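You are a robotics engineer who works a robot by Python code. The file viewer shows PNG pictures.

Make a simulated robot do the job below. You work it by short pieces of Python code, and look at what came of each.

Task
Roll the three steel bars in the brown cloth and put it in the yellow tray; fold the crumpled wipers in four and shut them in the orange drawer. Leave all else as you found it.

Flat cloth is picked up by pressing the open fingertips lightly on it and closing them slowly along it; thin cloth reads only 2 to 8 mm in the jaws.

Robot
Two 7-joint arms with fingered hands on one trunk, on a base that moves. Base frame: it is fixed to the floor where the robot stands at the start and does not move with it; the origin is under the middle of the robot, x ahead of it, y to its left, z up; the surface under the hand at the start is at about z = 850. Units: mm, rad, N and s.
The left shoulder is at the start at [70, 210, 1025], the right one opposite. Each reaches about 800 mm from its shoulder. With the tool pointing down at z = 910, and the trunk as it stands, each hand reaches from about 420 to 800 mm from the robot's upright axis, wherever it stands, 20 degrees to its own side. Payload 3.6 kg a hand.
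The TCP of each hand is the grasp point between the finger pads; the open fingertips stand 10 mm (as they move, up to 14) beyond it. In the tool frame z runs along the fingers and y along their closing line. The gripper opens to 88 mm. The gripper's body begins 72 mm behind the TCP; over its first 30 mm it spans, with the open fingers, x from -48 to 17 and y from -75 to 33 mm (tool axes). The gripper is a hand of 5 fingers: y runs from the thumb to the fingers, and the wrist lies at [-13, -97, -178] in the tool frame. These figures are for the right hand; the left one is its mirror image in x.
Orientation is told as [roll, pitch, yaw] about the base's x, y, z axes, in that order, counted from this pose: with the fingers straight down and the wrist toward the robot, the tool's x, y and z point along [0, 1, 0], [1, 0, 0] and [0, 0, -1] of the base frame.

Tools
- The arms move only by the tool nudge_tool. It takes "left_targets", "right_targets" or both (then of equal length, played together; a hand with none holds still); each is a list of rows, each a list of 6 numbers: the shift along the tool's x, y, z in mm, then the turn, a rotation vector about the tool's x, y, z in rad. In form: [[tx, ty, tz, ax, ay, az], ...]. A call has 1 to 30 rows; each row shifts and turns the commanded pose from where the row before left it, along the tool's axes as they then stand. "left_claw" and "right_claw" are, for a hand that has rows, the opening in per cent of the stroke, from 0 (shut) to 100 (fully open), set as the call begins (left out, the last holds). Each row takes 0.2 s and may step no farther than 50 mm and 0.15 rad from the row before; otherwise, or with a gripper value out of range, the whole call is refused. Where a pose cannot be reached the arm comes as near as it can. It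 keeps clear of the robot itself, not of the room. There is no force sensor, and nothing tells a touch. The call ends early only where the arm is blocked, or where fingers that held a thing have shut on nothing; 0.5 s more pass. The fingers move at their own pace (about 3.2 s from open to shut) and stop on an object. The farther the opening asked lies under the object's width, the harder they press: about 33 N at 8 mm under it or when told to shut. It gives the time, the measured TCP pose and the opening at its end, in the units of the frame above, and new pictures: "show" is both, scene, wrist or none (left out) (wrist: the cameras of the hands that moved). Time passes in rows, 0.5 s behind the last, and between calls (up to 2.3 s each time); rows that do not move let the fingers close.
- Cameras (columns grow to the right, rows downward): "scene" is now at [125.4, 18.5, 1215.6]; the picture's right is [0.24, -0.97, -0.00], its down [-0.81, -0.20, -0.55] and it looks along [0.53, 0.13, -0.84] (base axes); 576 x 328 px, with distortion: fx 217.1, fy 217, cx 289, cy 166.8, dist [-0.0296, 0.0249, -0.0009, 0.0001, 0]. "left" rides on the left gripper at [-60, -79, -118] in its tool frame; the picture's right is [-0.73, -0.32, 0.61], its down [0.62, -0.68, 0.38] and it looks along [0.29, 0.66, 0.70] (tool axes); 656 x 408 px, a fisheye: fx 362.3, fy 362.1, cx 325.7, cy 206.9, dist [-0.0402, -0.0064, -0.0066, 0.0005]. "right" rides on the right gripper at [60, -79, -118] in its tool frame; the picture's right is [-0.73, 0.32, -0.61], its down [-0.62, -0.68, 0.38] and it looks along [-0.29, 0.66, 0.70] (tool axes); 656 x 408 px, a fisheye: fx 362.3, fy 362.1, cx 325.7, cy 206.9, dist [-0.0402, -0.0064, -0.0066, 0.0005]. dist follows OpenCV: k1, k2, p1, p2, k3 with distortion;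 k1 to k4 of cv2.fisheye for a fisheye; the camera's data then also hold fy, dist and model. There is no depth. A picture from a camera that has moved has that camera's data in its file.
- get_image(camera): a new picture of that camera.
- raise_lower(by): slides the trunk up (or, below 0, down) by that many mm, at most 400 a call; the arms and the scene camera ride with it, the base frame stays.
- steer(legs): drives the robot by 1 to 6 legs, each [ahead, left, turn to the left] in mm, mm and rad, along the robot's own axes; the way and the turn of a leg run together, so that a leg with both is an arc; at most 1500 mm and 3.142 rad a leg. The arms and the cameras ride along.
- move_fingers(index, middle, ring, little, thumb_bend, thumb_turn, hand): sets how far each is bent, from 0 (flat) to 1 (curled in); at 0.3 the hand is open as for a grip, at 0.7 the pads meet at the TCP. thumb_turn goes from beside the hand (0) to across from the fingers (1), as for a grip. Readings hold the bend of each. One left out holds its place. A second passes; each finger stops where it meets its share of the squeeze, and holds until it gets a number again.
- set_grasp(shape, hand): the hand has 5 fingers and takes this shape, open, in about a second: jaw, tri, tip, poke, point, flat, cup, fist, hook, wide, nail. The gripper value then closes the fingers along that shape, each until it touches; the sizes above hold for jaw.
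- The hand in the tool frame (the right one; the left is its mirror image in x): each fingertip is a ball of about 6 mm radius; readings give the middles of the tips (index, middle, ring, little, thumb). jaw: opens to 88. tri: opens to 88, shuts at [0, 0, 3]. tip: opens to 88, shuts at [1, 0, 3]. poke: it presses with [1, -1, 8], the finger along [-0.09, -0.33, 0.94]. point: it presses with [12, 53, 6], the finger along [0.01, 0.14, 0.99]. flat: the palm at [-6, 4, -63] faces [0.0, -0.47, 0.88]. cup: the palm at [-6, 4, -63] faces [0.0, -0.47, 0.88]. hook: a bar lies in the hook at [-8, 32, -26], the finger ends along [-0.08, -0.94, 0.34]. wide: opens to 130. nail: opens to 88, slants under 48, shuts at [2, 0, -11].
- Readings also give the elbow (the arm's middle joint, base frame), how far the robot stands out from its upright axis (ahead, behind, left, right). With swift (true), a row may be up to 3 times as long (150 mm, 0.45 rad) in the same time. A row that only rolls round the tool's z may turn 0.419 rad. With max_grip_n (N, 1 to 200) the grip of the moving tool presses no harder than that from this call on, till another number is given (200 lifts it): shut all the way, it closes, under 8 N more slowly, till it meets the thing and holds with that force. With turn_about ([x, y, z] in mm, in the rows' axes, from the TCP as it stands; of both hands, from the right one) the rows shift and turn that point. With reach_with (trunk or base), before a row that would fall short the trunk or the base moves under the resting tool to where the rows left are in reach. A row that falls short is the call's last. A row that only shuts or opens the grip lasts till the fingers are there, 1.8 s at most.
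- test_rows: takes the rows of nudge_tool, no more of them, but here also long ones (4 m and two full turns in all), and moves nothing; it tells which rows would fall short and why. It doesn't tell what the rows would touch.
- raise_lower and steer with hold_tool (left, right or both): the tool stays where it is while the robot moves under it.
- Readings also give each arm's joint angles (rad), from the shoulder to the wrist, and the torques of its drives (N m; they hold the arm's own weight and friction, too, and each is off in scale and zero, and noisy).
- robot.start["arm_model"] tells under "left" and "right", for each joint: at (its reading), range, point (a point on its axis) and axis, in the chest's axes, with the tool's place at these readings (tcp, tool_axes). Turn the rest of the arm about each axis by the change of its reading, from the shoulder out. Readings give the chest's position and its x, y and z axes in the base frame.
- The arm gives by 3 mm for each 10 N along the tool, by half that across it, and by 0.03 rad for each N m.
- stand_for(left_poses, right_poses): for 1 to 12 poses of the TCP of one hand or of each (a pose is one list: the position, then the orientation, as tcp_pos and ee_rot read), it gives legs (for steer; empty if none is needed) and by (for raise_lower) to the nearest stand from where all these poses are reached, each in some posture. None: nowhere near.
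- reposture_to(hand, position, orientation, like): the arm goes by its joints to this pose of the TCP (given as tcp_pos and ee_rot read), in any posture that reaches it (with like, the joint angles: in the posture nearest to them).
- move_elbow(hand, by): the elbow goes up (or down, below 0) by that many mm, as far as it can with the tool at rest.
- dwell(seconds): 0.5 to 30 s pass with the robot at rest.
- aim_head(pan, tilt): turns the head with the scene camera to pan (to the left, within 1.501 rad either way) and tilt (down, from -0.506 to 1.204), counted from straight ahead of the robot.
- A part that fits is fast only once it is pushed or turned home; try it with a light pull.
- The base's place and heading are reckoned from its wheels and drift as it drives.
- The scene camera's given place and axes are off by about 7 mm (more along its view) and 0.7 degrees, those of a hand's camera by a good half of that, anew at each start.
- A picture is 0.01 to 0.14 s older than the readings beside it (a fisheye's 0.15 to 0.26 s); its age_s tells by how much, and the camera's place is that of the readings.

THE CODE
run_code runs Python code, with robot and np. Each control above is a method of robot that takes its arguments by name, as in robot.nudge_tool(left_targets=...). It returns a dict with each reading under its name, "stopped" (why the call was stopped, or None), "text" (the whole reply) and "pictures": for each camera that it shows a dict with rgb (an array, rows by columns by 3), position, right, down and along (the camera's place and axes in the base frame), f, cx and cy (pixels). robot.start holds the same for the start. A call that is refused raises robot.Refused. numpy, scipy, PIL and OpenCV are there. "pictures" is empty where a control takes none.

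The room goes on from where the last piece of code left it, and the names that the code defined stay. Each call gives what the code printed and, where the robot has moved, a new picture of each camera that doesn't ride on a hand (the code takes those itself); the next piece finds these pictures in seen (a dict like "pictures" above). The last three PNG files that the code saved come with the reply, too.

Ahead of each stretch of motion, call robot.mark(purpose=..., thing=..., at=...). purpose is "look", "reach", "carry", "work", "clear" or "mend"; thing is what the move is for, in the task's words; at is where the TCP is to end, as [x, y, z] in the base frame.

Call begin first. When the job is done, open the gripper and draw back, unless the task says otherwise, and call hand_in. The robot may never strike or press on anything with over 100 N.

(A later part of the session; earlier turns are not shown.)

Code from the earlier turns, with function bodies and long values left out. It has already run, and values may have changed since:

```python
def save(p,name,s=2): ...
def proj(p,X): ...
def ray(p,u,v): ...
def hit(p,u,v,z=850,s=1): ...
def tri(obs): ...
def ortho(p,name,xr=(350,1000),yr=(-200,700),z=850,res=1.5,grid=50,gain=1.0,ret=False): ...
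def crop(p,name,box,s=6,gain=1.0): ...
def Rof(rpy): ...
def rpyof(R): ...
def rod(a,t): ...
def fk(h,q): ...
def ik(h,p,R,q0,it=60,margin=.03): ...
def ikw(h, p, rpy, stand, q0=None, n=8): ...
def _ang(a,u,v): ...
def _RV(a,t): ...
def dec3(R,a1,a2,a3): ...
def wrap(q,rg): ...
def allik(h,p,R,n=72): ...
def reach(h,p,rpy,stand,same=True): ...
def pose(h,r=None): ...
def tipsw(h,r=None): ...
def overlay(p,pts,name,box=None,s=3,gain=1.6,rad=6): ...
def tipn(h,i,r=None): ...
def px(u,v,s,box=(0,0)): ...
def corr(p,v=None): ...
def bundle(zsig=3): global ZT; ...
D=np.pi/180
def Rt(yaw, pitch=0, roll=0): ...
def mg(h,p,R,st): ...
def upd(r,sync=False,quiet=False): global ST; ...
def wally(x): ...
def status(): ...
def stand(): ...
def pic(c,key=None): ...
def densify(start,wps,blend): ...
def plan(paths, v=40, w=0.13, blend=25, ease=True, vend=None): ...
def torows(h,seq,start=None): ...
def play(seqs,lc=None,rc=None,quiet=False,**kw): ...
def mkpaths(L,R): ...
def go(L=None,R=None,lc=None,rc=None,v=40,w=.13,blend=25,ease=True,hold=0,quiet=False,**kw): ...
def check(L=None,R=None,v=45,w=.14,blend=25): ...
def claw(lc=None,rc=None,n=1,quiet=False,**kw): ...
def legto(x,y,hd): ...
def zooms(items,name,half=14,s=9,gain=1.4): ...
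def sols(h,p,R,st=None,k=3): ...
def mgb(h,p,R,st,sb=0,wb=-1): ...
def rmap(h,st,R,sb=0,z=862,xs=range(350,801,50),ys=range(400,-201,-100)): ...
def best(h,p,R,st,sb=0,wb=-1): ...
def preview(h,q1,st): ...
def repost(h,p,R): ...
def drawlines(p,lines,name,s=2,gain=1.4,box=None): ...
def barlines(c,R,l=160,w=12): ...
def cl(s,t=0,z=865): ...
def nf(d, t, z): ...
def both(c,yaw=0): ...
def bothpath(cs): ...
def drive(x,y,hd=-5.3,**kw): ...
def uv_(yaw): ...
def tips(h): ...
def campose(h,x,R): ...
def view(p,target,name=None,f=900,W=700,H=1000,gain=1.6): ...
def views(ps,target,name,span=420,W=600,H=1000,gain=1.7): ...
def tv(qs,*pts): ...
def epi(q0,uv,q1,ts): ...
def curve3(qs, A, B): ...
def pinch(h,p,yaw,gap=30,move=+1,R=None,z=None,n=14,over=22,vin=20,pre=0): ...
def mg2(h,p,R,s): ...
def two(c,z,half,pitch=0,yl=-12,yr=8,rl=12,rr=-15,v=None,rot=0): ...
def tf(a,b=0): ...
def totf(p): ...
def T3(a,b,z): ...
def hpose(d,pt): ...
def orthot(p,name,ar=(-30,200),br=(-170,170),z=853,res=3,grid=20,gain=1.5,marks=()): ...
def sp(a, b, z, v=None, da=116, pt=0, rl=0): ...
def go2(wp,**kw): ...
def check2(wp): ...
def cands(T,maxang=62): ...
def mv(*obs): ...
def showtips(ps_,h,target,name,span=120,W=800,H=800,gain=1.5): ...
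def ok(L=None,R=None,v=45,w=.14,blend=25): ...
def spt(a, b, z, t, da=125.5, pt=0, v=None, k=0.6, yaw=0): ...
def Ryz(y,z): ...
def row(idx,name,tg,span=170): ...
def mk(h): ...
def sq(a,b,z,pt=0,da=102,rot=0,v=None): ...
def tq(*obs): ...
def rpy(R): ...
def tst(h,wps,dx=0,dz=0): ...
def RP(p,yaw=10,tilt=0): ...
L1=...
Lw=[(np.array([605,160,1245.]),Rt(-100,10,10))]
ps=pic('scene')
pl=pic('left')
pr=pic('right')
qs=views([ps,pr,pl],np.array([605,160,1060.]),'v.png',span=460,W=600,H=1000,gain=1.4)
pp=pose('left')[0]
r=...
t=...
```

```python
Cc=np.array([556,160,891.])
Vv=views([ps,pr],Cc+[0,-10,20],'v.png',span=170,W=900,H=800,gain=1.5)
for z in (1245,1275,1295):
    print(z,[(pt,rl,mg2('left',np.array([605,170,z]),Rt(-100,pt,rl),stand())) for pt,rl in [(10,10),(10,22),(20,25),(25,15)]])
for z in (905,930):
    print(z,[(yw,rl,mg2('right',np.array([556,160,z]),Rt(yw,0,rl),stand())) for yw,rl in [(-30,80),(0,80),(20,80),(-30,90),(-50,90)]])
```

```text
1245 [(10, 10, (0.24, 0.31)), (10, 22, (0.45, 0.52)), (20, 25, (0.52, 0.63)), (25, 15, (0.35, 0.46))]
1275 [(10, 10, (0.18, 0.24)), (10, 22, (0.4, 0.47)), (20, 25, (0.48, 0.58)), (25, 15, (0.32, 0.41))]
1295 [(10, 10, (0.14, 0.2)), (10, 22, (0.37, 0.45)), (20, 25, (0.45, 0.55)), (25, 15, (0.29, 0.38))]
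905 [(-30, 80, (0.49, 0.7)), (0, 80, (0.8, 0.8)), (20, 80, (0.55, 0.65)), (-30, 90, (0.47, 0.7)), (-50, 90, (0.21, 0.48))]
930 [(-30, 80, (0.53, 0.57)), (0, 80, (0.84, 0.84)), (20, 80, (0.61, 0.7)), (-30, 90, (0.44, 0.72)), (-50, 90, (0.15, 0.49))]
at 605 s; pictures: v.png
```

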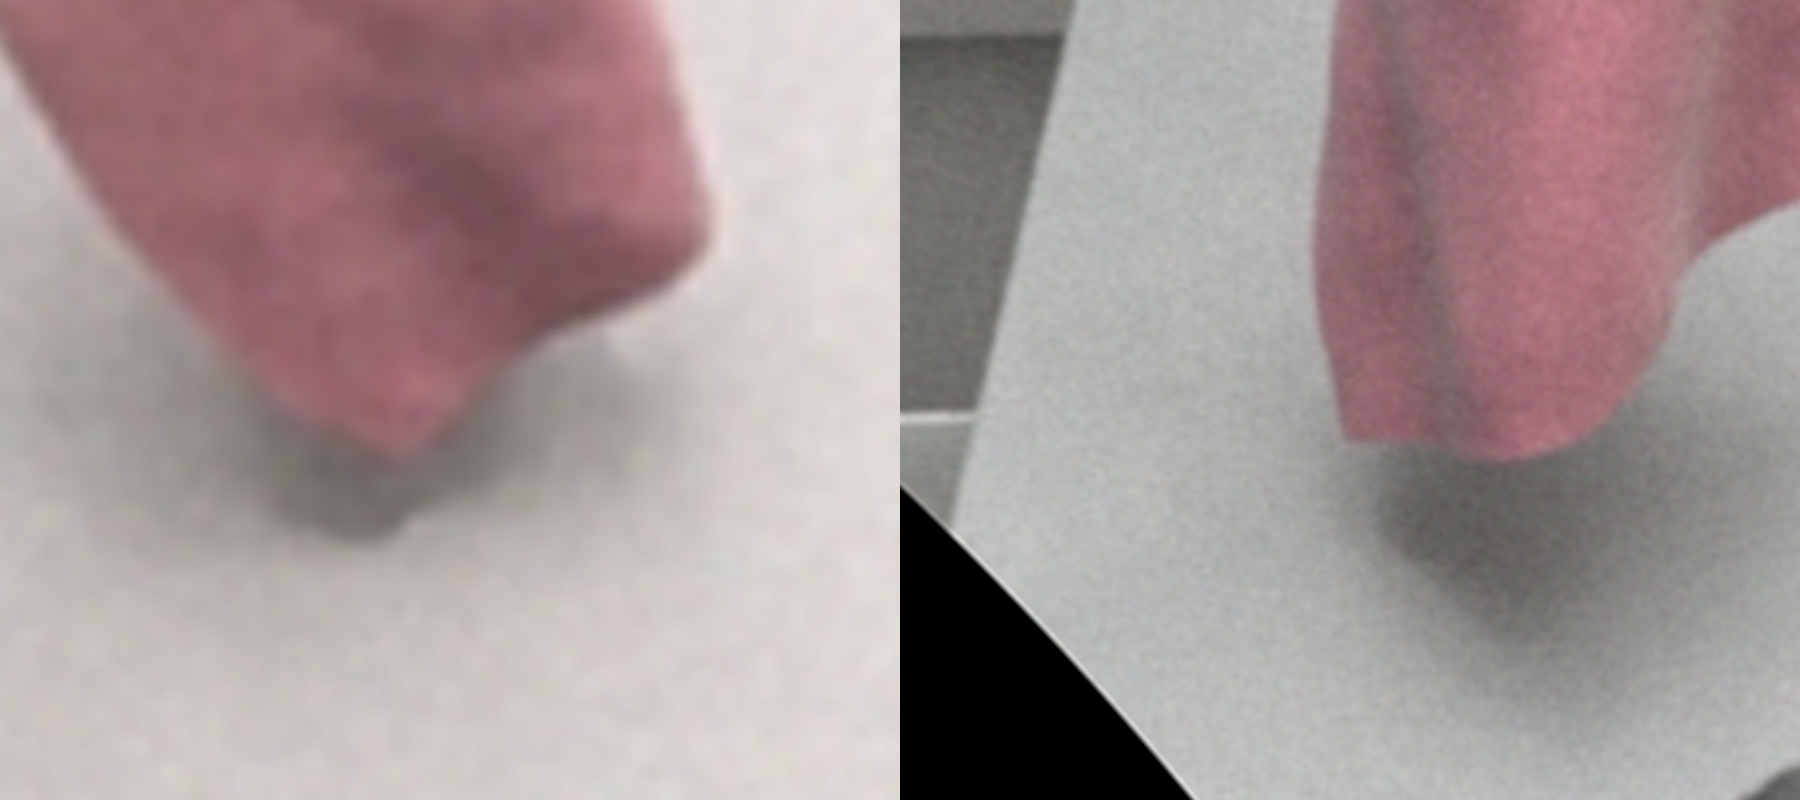

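```python
print(tv(Vv,(400,463),(1345,440)))
Hr=curve3(Vv,[(1390,441),(1440,449),(1500,462),(1560,450),(1620,405),(1665,330)],[(400,463),(440,438),(480,395),(525,352),(590,320),(660,295),(705,255),(712,215)]); print(Hr.round(0))
Hl=curve3(Vv,[(1338,395),(1325,335),(1314,270),(1318,190),(1330,100)],[(400,463),(340,432),(280,395),(200,320),(110,210),(0,40)]); print(Hl.round(0))
```

```text
(array([555.5, 161.3, 889.4]), [1.2, 1.2])
[[564. 143. 905.   0.]
 [572. 130. 913.   0.]
 [577. 100. 934.   0.]
 [587.  96. 939.   0.]
 [593.  98. 942.   7.]
 [594.  99. 951.  14.]]
[[556. 171. 896.   0.]
 [554. 180. 907.   0.]
 [553. 188. 919.   0.]
 [555. 200. 933.   0.]
 [559. 211. 950.   0.]]
at 605 s; pictures: none, as the robot has not moved
```

```python
for z in (960,):
    print(z,[(yw,rl,mg2('right',np.array([550,160,z]),Rt(yw,0,rl),stand())) for yw,rl in [(10,95),(10,105),(10,115),(0,105),(0,115)]])
sols('right',np.array([550,160,960.]),Rt(10,0,105),stand())
dzL=55
Lw=[(np.array([598,165,1245.+dzL]),Rt(-100,10,20))]
Rw=[(np.array([545,85,955.]),Rt(10,0,104))]
ok(L=Lw*2,R=Rw+[(np.array([552,163,962.]),Rt(10,0,104))])
```

```text
960 [(10, 95, (0.66, 0.78)), (10, 105, (0.57, 0.68)), (10, 115, (0.42, 0.51)), (0, 105, (0.69, 0.75)), (0, 115, (0.55, 0.63))]
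  sh 0 wr 1 [ 0.37 -0.08 -0.26  1.02 -1.17  0.97  2.95] [206. -72. 979.] 0.06
  sh 0 wr 1 [ 0.74  0.29 -1.33  1.02  0.29  0.73  2.29] [ 269. -170. 1035.] 0.68
  sh 0 wr 1 [ 1.27  0.09 -2.53  1.02  1.61  1.21  1.88] [ 350. -128. 1140.] 0.03
  sh 0 wr -1 [ 0.37 -0.08 -0.26  1.02  1.97 -0.97 -0.2 ] [206. -72. 979.] 0.32
  sh 0 wr -1 [ 0.96  0.29 -1.77  1.02 -2.29 -0.85 -1.11] [ 303. -174. 1075.] 0.57
  sh 0 wr -1 [ 1.27  0.09 -2.53  1.02 -1.53 -1.21 -1.26] [ 350. -128. 1140.] 0.03
at 607 s; pictures: scene
```

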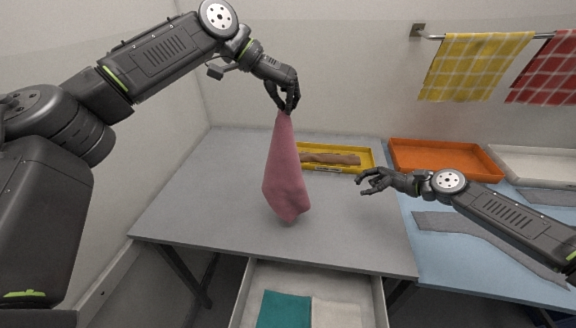

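```python
dzL=62
Lw=[(np.array([598,165,1245.+dzL]),Rt(-100,10,20))]
RR=Rt(10,0,102); Rw=[(np.array([552,100,968.]),RR)]
ok(L=Lw*2,R=Rw+[(np.array([552,163,970.]),RR)])
robot.mark(purpose='reach',thing='pink wiper',at=[552,163,970])
go(L=Lw,R=Rw,rc=28,v=30,max_grip_n=6)
r=robot.dwell(seconds=0.8); upd(r,quiet=True)
ps=pic('scene'); pl=pic('left'); pr=pic('right')
Vv=views([ps,pr,pl],np.array([552,160,965.]),'v.png',span=170,W=640,H=800,gain=1.5)
print(tips('left'))
```

```text
L [ 596.1  165.4 1307.2] rpy [  20.3   -9.9 -100.1] err [-1.9  0.4  0.2] 0.3 gap 0.0 elb [365.0, 472.0, 1339.0] q [ 1.89  0.66 -1.4   1.34  2.19 -1.22 -1.  ]
R [550.9 100.9 969.2] rpy [102.2   0.   10. ] err [-1.1  0.9  1.2] 0.2 gap 27.8 elb [211.0, -168.0, 993.0] q [ 0.46  0.27 -0.65  1.16  2.46 -0.81 -0.27]
base [17.4, 125.3, -0.092] chest z 1252.2 out [610.0, 270.0, 450.0, 350.0] t 609.8
[[-7.4, 1.5, 3.4], [6.2, 2.0, 5.1], [0.6, -7.6, 3.9]]
at 611 s; pictures: scene, v.png
```

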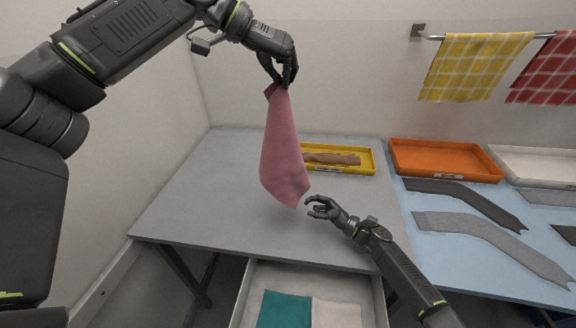

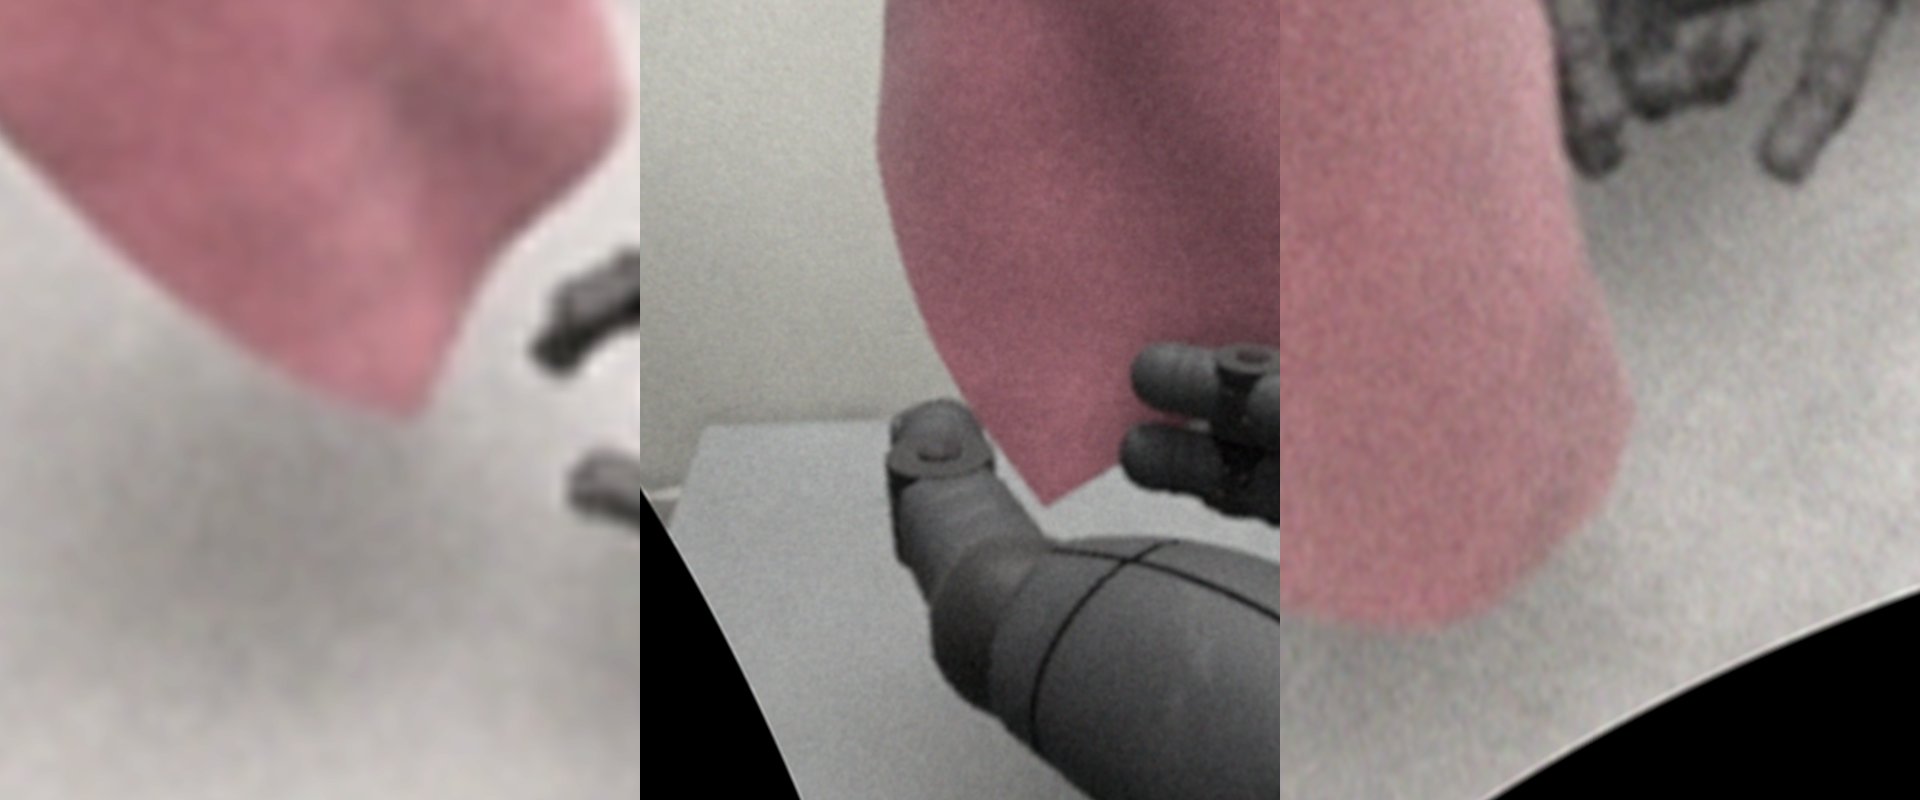

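```python
print(proj(Vv[0],tipsw('right')[[0,1,4]]).round(0))
r=tv(Vv,(415,422),(1047,508)); print(r); C=r[0]
Hr=curve3(Vv,[(1075,491),(1118,465)],[(415,422),(440,370),(465,310),(495,255),(560,205),(620,140)]); print(Hr.round(0))
Hl=curve3(Vv,[(1015,468),(965,392),(925,320)],[(415,422),(330,398),(260,360),(170,292),(90,220),(0,130)]); print(Hl.round(0))
```

```text
[[585. 310.]
 [561. 359.]
 [601. 486.]]
(array([563.6, 139.9, 945.6]), [0.6, 0.6])
[[569. 137. 950.   0.]
 [576. 134. 955.   0.]]
[[561. 151. 952.   0.]
 [553. 161. 966.   0.]
 [547. 169. 981.   0.]]
at 611 s; pictures: none, as the robot has not moved
```

```python
Lh=np.array([-.34,.68,.66]); Rh=np.array([.74,-.35,.56]); PP=C+13.5*Lh+13*Rh
for yw,el in [(35,20),(30,20),(25,18),(20,15)]:
    y=np.array([np.cos(yw*D),np.sin(yw*D),-.25]); z=np.array([-np.sin(yw*D),np.cos(yw*D),0]); y/=np.linalg.norm(y); up=np.cross(y,z); up*=np.sign(up[2])
    RR=Ryz(y,z*np.cos(el*D)+up*np.sin(el*D)); tg=PP-3*RR[:,2]
    din=np.array([-.66,.72,.2]); Rw=[(tg-32*din,RR),(tg,RR)]
    print(yw,mg2('right',tg,RR,stand()),'wrist',(Rw[0][0]+RR@np.array([-13,-97,-178])).round(0),'palm',(Rw[0][0]+RR@np.array([-48,33,-100])).round(0))
    try: ok(R=Rw); print('ok',yw); break
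    except RuntimeError: pass
```

```text
35 (-1.0, -1.0) wrist [593. -78. 907.] palm [646.  63. 869.]
right hand would fall short: row 4 (row 4: joint 6 at its end (1 is at the shoulder); short by 6.0 mm and 0.105 rad; the last pose is in reach with the trunk moved by -100.0 mm; with reach_with the robot looks for a place from which the rows are in reach)
right fingertips at the last pose, as now bent (base frame): [[586.0, 155.0, 965.0], [581.0, 158.0, 952.0], [578.0, 105.0, 929.0], [576.0, 101.0, 918.0], [551.0, 134.0, 968.0]]
30 (0.19, 0.19) wrist [576. -78. 907.] palm [641.  58. 869.]
ok 30
at 611 s; pictures: scene
```

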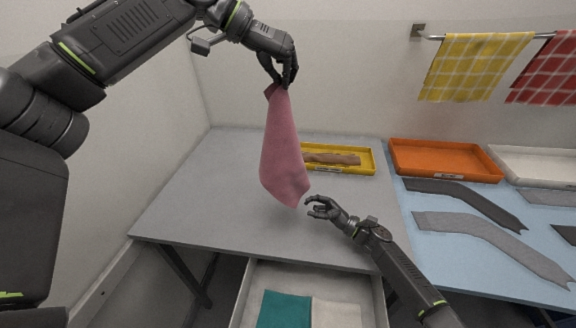

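```python
yw,el=26,17
y=np.array([np.cos(yw*D),np.sin(yw*D),-.25]); z=np.array([-np.sin(yw*D),np.cos(yw*D),0]); y/=np.linalg.norm(y); up=np.cross(y,z); up*=np.sign(up[2])
RR=Ryz(y,z*np.cos(el*D)+up*np.sin(el*D)); tg=PP-3*RR[:,2]
Rw=[(tg-32*din+[0,0,2],RR),(tg,RR)]; ok(R=Rw)
robot.mark(purpose='reach',thing='pink wiper',at=list(map(float,tg)))
go(R=Rw,v=16,blend=6,max_grip_n=6)
ps=pic('scene'); pr=pic('right')
Vz=showtips([ps,pr],'right',PP,'v.png',span=110,W=800,H=700,gain=1.5)
```

```text
L [ 596.6  165.7 1307.4] rpy [  20.2   -9.9 -100.1] err [-1.4  0.7  0.4] 0.2 gap 0.0 elb [365.0, 472.0, 1339.0] q [ 1.89  0.66 -1.4   1.34  2.19 -1.22 -1.  ]
R [569.  143.3 961.5] rpy [107.   14.   25.7] err [-0.7  1.4  0.6] 0.3 gap 27.8 elb [276.0, -126.0, 1031.0] q [ 0.7   0.13 -0.79  0.76  2.42 -1.05 -0.02]
base [17.4, 125.3, -0.092] chest z 1252.2 out [610.0, 270.0, 450.0, 300.0] t 612.5
at 613 s; pictures: scene, v.png
```

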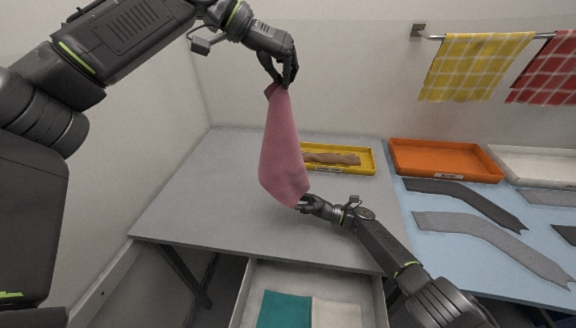

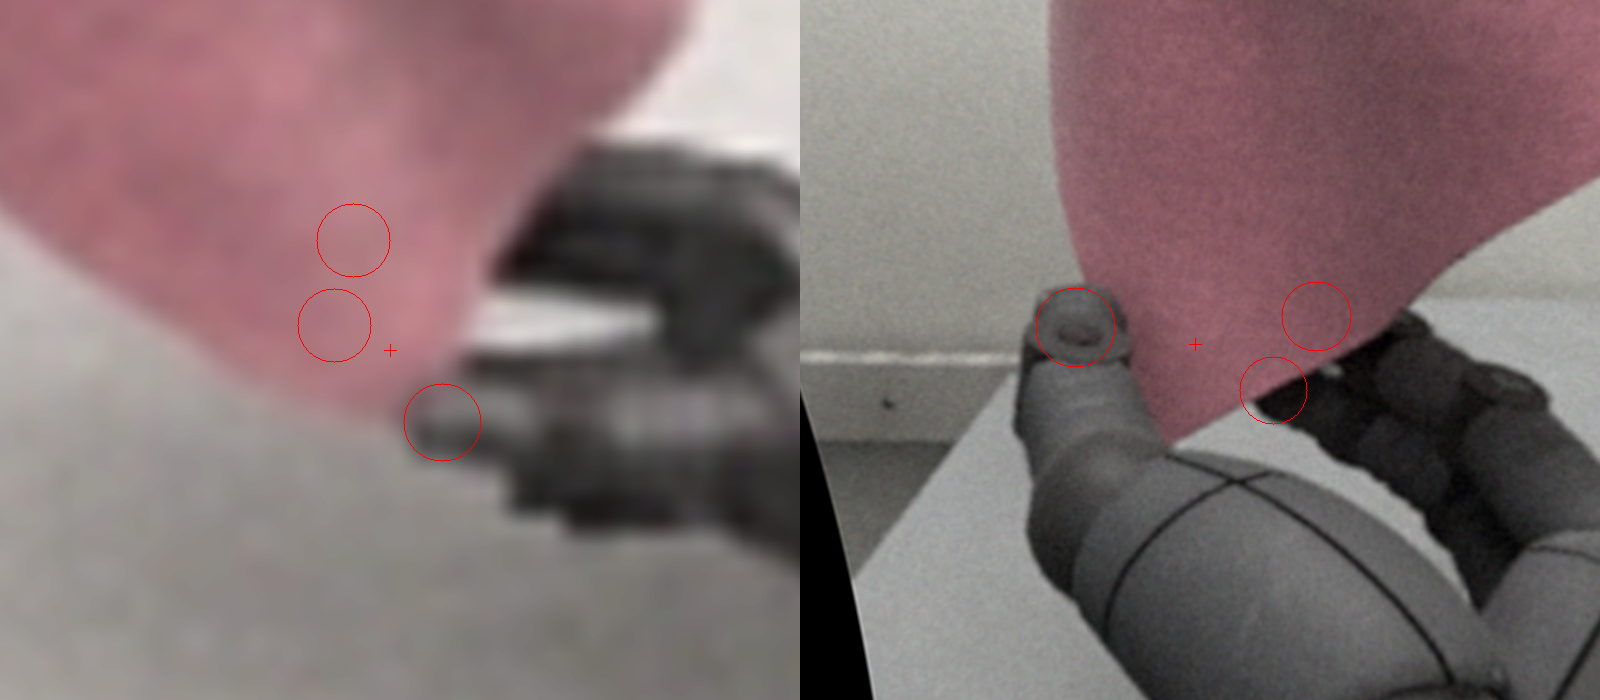

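```python
tg2=tg+np.array([0,1.5,3.])
robot.mark(purpose='work',thing='pink wiper',at=list(map(float,tg2)))
go(R=[(tg2,RR)],rc=0,v=10,hold=2,max_grip_n=6,quiet=True)
claw(rc=0,n=3,max_grip_n=6,quiet=True)
print(tips('left'),tips('right'))
ps=pic('scene'); pr=pic('right')
Vz=showtips([ps,pr],'right',PP,'v.png',span=110,W=800,H=700,gain=1.5)
```

```text
[[-7.4, 1.5, 3.4], [6.2, 2.0, 5.1], [0.6, -7.6, 3.9]] [[8.4, 1.7, 2.8], [-7.1, 1.8, 4.9], [0.2, -7.9, 3.7]]
at 617 s; pictures: scene, v.png
```

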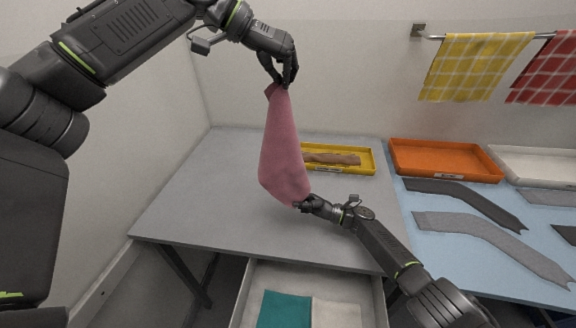

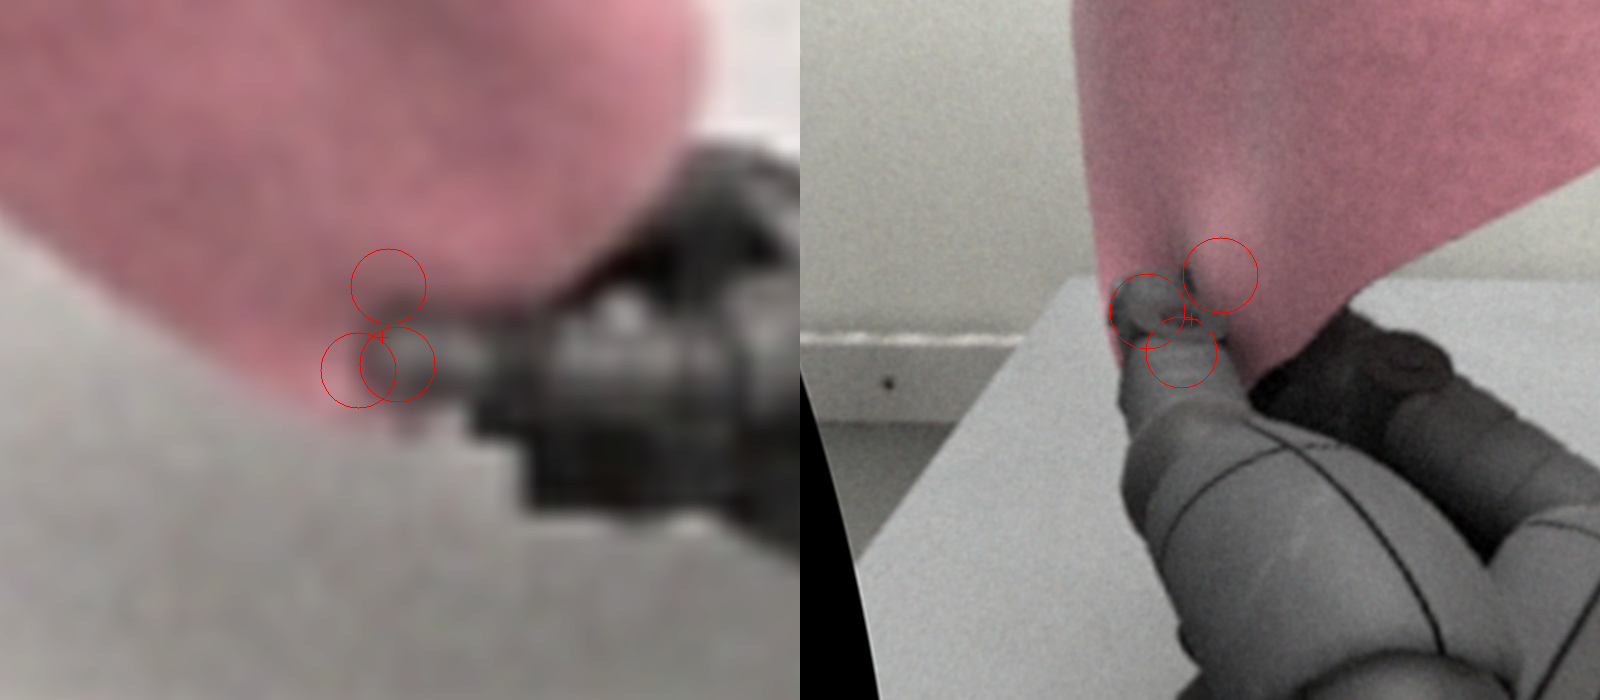

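```python
wp=[((np.array([598,240,1250.]),Rt(-85,8,10)),(np.array([580,60,1000.]),Rt(18,8,85))),
    ((np.array([595,305,1140.]),Rt(-55,5,-10)),(np.array([590,5,1110.]),Rt(10,0,45))),
    ((np.array([590,270,1020.]),Rt(-25,0,-35)),(np.array([598,40,1215.]),Rt(5,0,12))),
    ((np.array([585,200,970.]),Rt(-10,0,-55)),(np.array([600,60,1255.]),Rt(5,0,0)))]
for a,b in wp: print(round(np.linalg.norm(a[0]-b[0])))
Lpre=[(np.array([575,270,1010.]),Rt(-8,0,-58))]
ok(L=[w[0] for w in wp]+Lpre,R=[w[1] for w in wp]+[wp[-1][1]])
robot.mark(purpose='work',thing='pink wiper',at=[600,60,1255])
go2(wp,v=34,max_grip_n=6)
print(tips('left'),tips('right'))
ps=pic('scene'); pl=pic('left'); pr=pic('right')
qs=views([ps,pl,pr],np.array([600,100,1080.]),'v.png',span=460,W=600,H=1000,gain=1.4)
```

```text
309
302
302
318
L [584.9 200.  970. ] rpy [-55.   -0.3 -10.1] err [-0.1  0.   0. ] 0.3 gap 0.0 elb [312.0, 547.0, 1178.0] q [ 1.21  0.96 -1.68  1.64  2.32 -0.17  0.1 ]
R [ 598.7   60.7 1256.3] rpy [0.1 0.  5.2] err [-1.3  0.7  1.3] 0.2 gap 0.0 elb [321.0, -190.0, 1389.0] q [ 2.06  0.35 -1.68  1.44  1.5  -1.29  0.96]
base [17.4, 125.3, -0.092] chest z 1251.0 out [620.0, 270.0, 510.0, 350.0] t 621.4
[[-7.4, 1.5, 3.4], [6.2, 2.0, 5.1], [0.8, -6.3, 3.5]] [[8.3, 0.4, 2.4], [-7.2, 1.8, 4.6], [0.2, -7.9, 3.7]]
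at 622 s; pictures: scene, v.png
```

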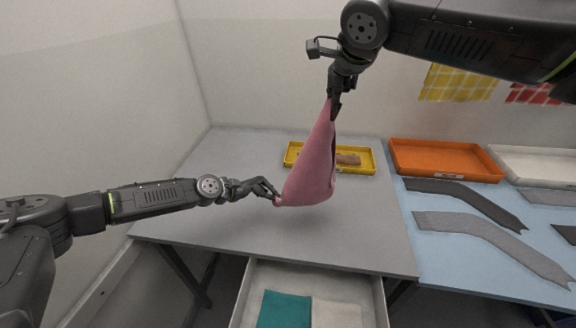

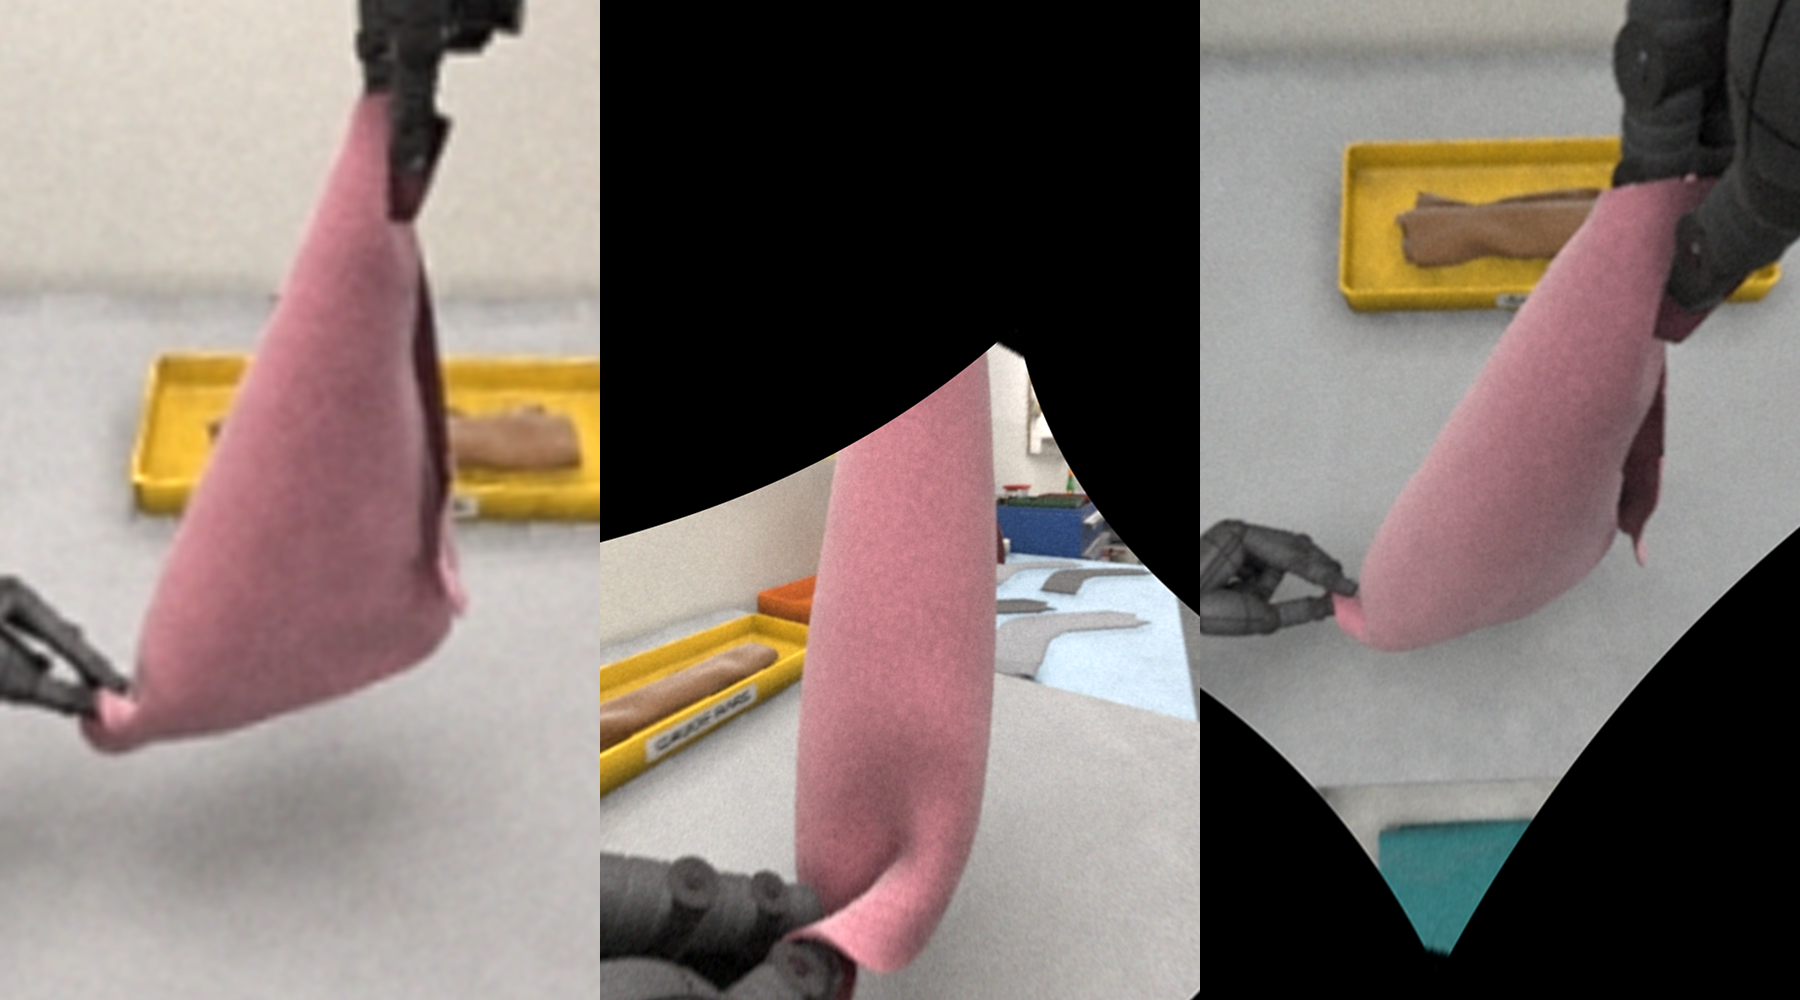

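```python
robot.mark(purpose='clear',thing='pink wiper',at=[575,270,1010])
claw(lc=26,n=1,quiet=True,max_grip_n=6)
go(L=Lpre,v=30,max_grip_n=6)
r=robot.dwell(seconds=1.0); upd(r,quiet=True)
ps=pic('scene'); pl=pic('left'); pr=pic('right')
qs=views([ps,pl,pr],np.array([600,60,1060.]),'v.png',span=460,W=600,H=1000,gain=1.4)
print(tips('right'))
```

```text
L [ 573.8  270.  1010.4] rpy [-57.9  -0.2  -8.2] err [-1.2  0.   0.4] 0.3 gap 25.3 elb [262.0, 588.0, 1187.1] q [ 1.1   1.17 -1.47  1.72  2.41 -0.32  0.01]
R [ 598.4   61.7 1256.5] rpy [0.1 0.  5.2] err [-1.6  1.7  1.5] 0.2 gap 0.0 elb [321.0, -189.0, 1389.0] q [ 2.06  0.35 -1.68  1.44  1.5  -1.29  0.96]
base [17.4, 125.3, -0.092] chest z 1251.0 out [620.0, 270.0, 550.0, 350.0] t 625.5
[[8.3, 0.4, 2.4], [-7.2, 1.8, 4.6], [0.2, -7.9, 3.7]]
at 627 s; pictures: scene, v.png
```

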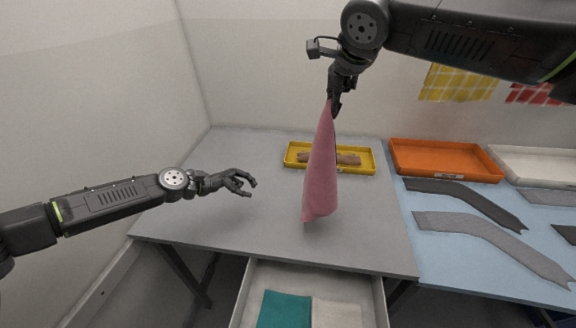

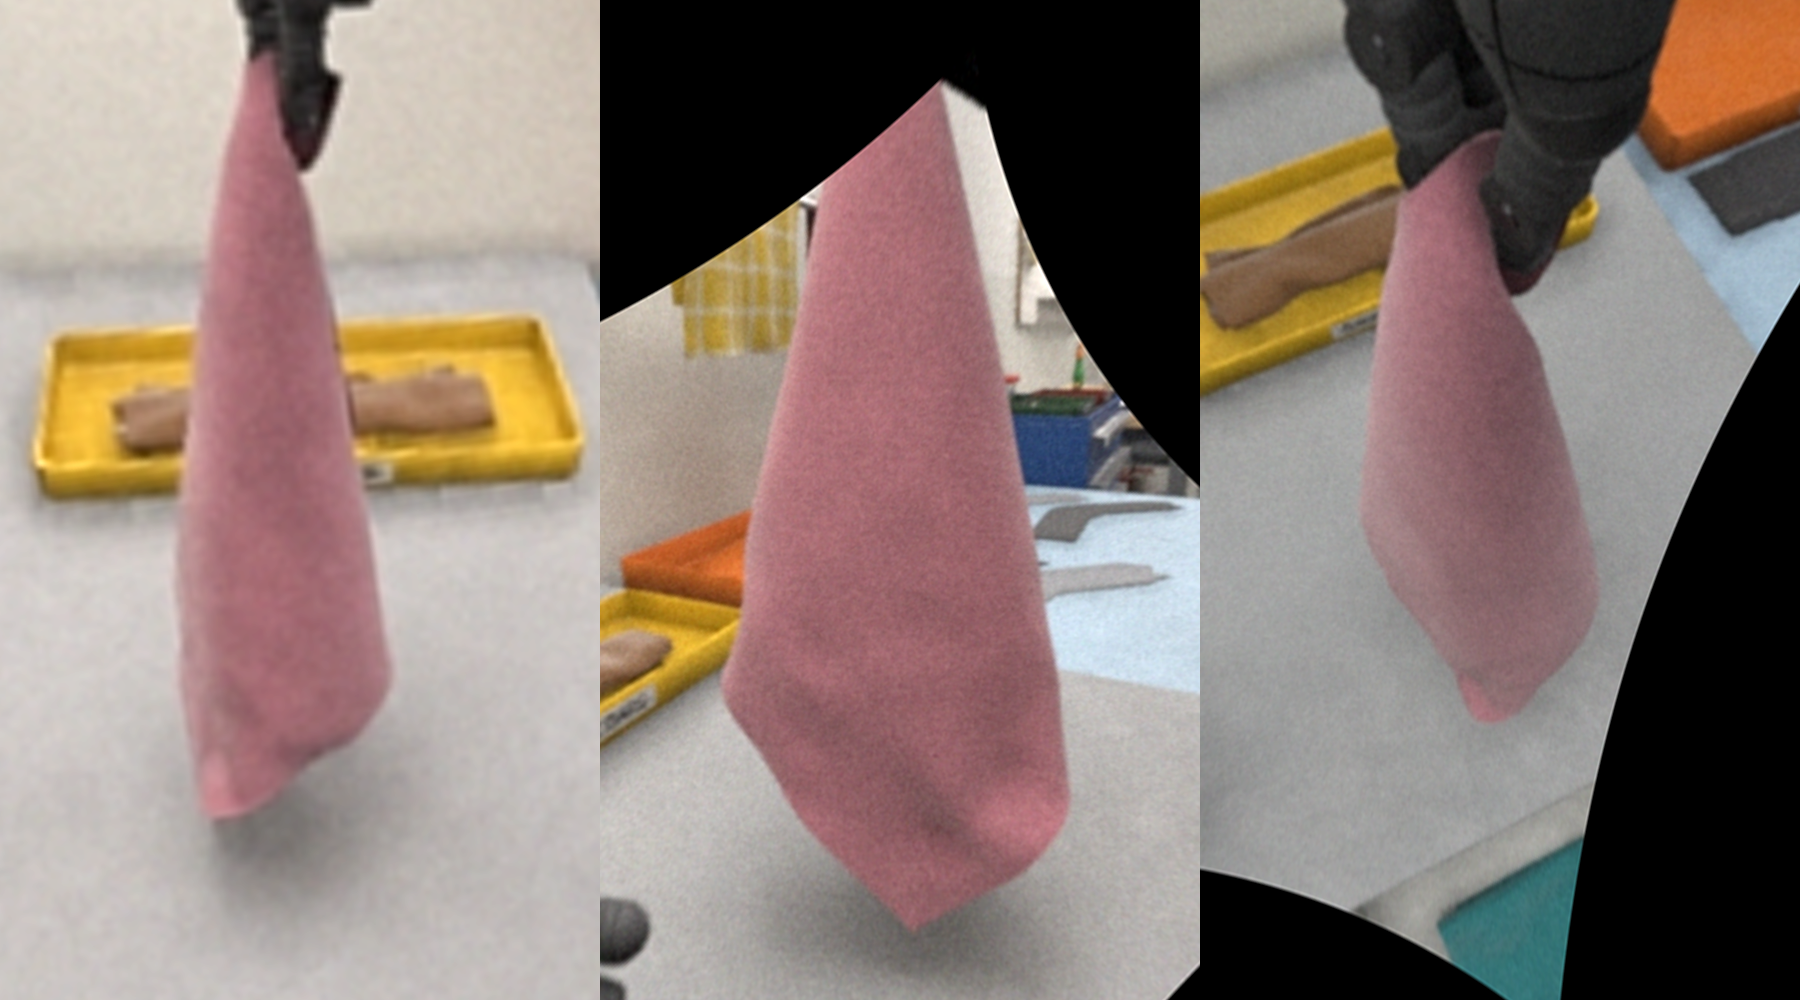

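```python
for pos in ([600,60,1255.],[620,20,1255.]):
  for yw in (-60,-80,-100):
    print(pos,yw,[(pt,rl,mg2('right',np.array(pos),Rt(yw,pt,rl),stand())[0]) for pt,rl in [(0,0),(0,15),(0,30),(-15,15),(15,15)]])
print(tst('right',[(np.array([610,40,1255.]),Rt(-75,0,18))]))
```

```text
[600, 60, 1255.0] -60 [(0, 0, -1.0), (0, 15, 0.06), (0, 30, 0.26), (-15, 15, 0.17), (15, 15, -1.0)]
[600, 60, 1255.0] -80 [(0, 0, -1.0), (0, 15, -1.0), (0, 30, -1.0), (-15, 15, -1.0), (15, 15, -1.0)]
[600, 60, 1255.0] -100 [(0, 0, -1.0), (0, 15, -1.0), (0, 30, -1.0), (-15, 15, -1.0), (15, 15, -1.0)]
[620, 20, 1255.0] -60 [(0, 0, -1.0), (0, 15, 0.15), (0, 30, 0.26), (-15, 15, 0.15), (15, 15, 0.05)]
[620, 20, 1255.0] -80 [(0, 0, -1.0), (0, 15, -1.0), (0, 30, 0.13), (-15, 15, 0.04), (15, 15, -1.0)]
[620, 20, 1255.0] -100 [(0, 0, -1.0), (0, 15, -1.0), (0, 30, -1.0), (-15, 15, -1.0), (15, 15, -1.0)]
every row is in reach
at 630 s; pictures: scene
```

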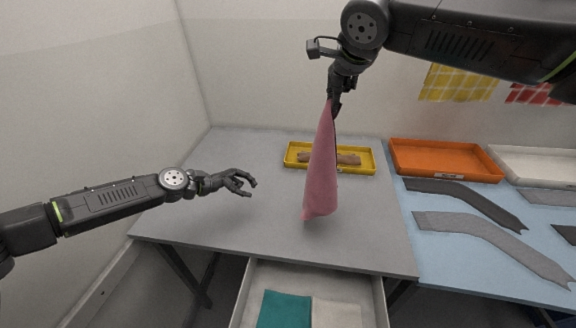

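```python
Rw=[(np.array([615,25,1255.]),Rt(-72,-6,17))]
ok(R=Rw)
robot.mark(purpose='work',thing='pink wiper',at=[615,25,1255])
go(R=Rw,v=30,w=.13,max_grip_n=6)
r=robot.dwell(seconds=1.0); upd(r,quiet=True)
ps=pic('scene'); pl=pic('left'); pr=pic('right')
qs=views([ps,pl,pr],np.array([612,25,1060.]),'v.png',span=460,W=600,H=1000,gain=1.4)
print(tips('right'))
```

```text
L [ 574.3  270.1 1010.4] rpy [-57.9  -0.2  -8.2] err [-0.7  0.1  0.4] 0.3 gap 25.3 elb [263.0, 588.0, 1187.0] q [ 1.1   1.17 -1.46  1.72  2.42 -0.32  0.01]
R [ 613.7   25.7 1255.8] rpy [ 17.    5.8 -72.2] err [-1.3  0.7  0.8] 0.3 gap 0.0 elb [292.0, -96.0, 1460.0] q [ 2.37  0.03 -2.28  1.24  1.94 -1.41  2.19]
base [17.4, 125.3, -0.092] chest z 1251.7 out [620.0, 270.0, 550.0, 280.0] t 633.4
[[8.3, 0.4, 2.4], [-7.2, 1.8, 4.6], [0.2, -7.9, 3.7]]
at 635 s; pictures: scene, v.png
```

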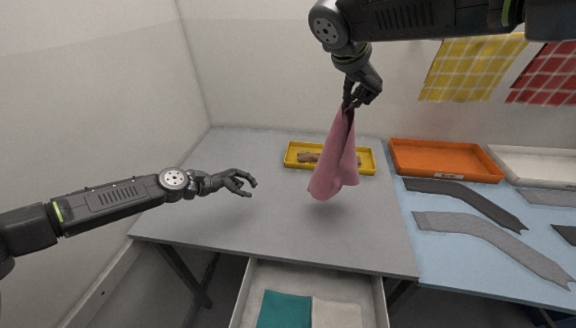

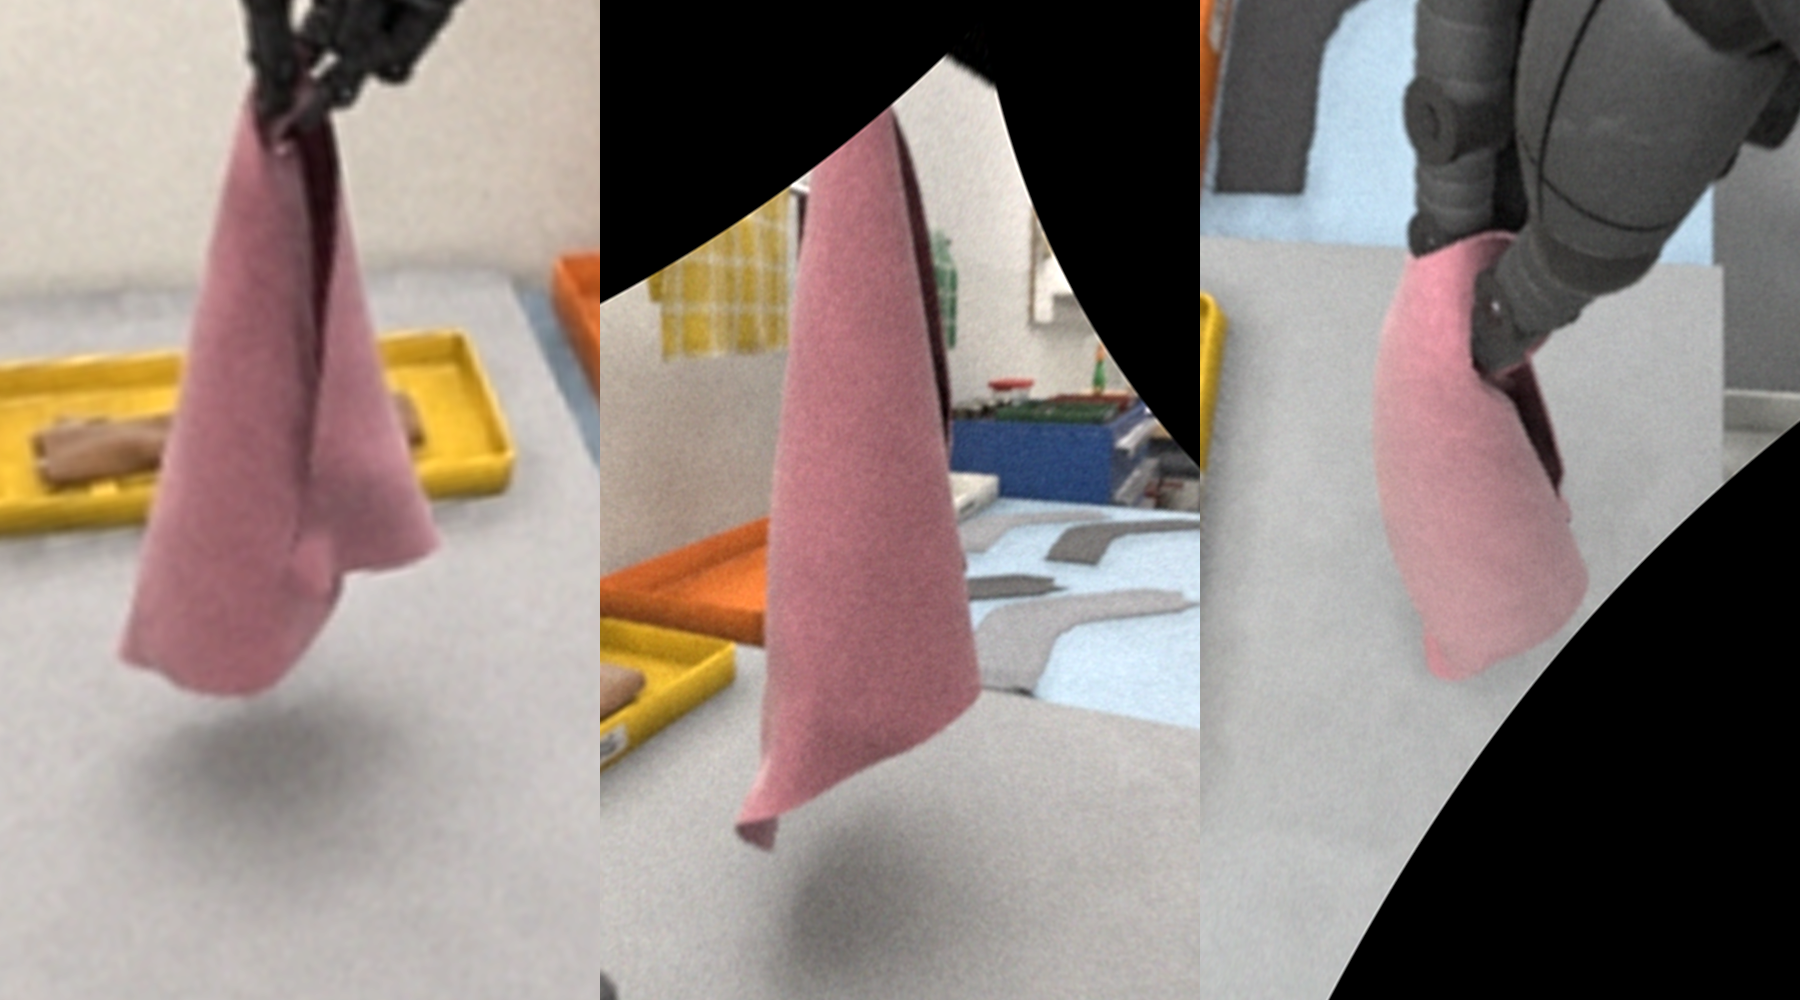

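```python
r=tv(qs,(305,590),(965,565),(1570,520)); print(r,np.linalg.norm(r[0]-pose('right')[0])); C=r[0]
Vv=views([ps,pl,pr],C+[0,0,15],'v.png',span=150,W=640,H=800,gain=1.7)
```

```text
(array([ 578.7,   30.6, 1034.2]), [0.8, 1.0, 1.1]) 224.11706762315077
at 635 s; pictures: v.png
```

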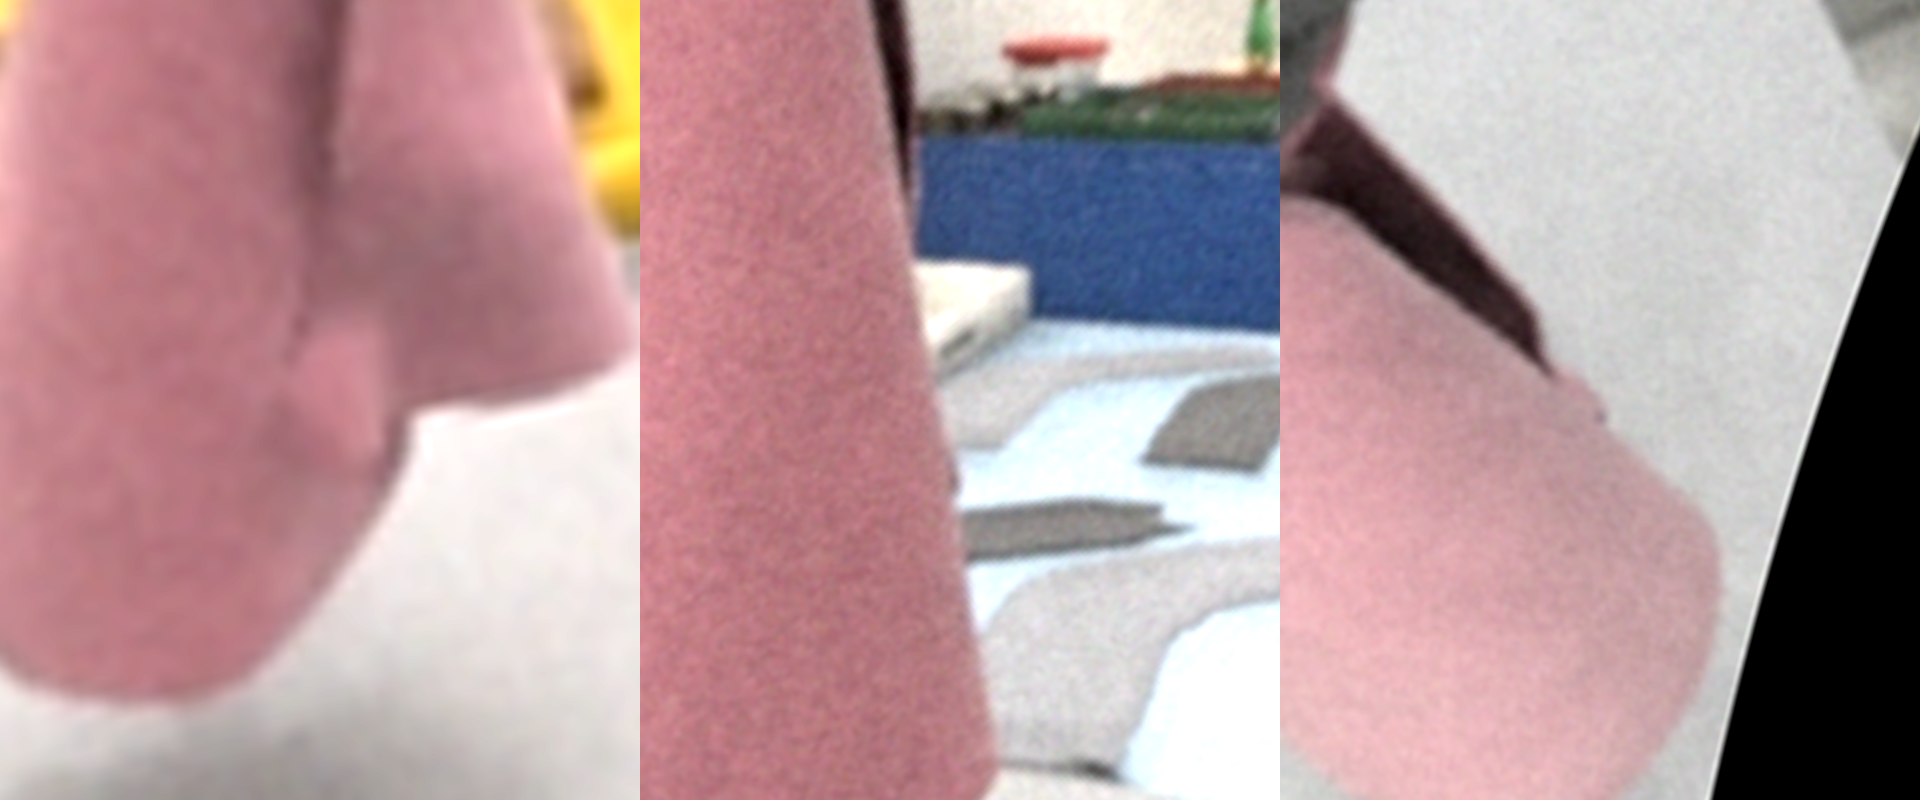

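```python
Vv=views([ps,pl,pr],np.array([595,25,1120.]),'v.png',span=260,W=640,H=1000,gain=2.0)
```

```text
at 635 s; pictures: v.png
```

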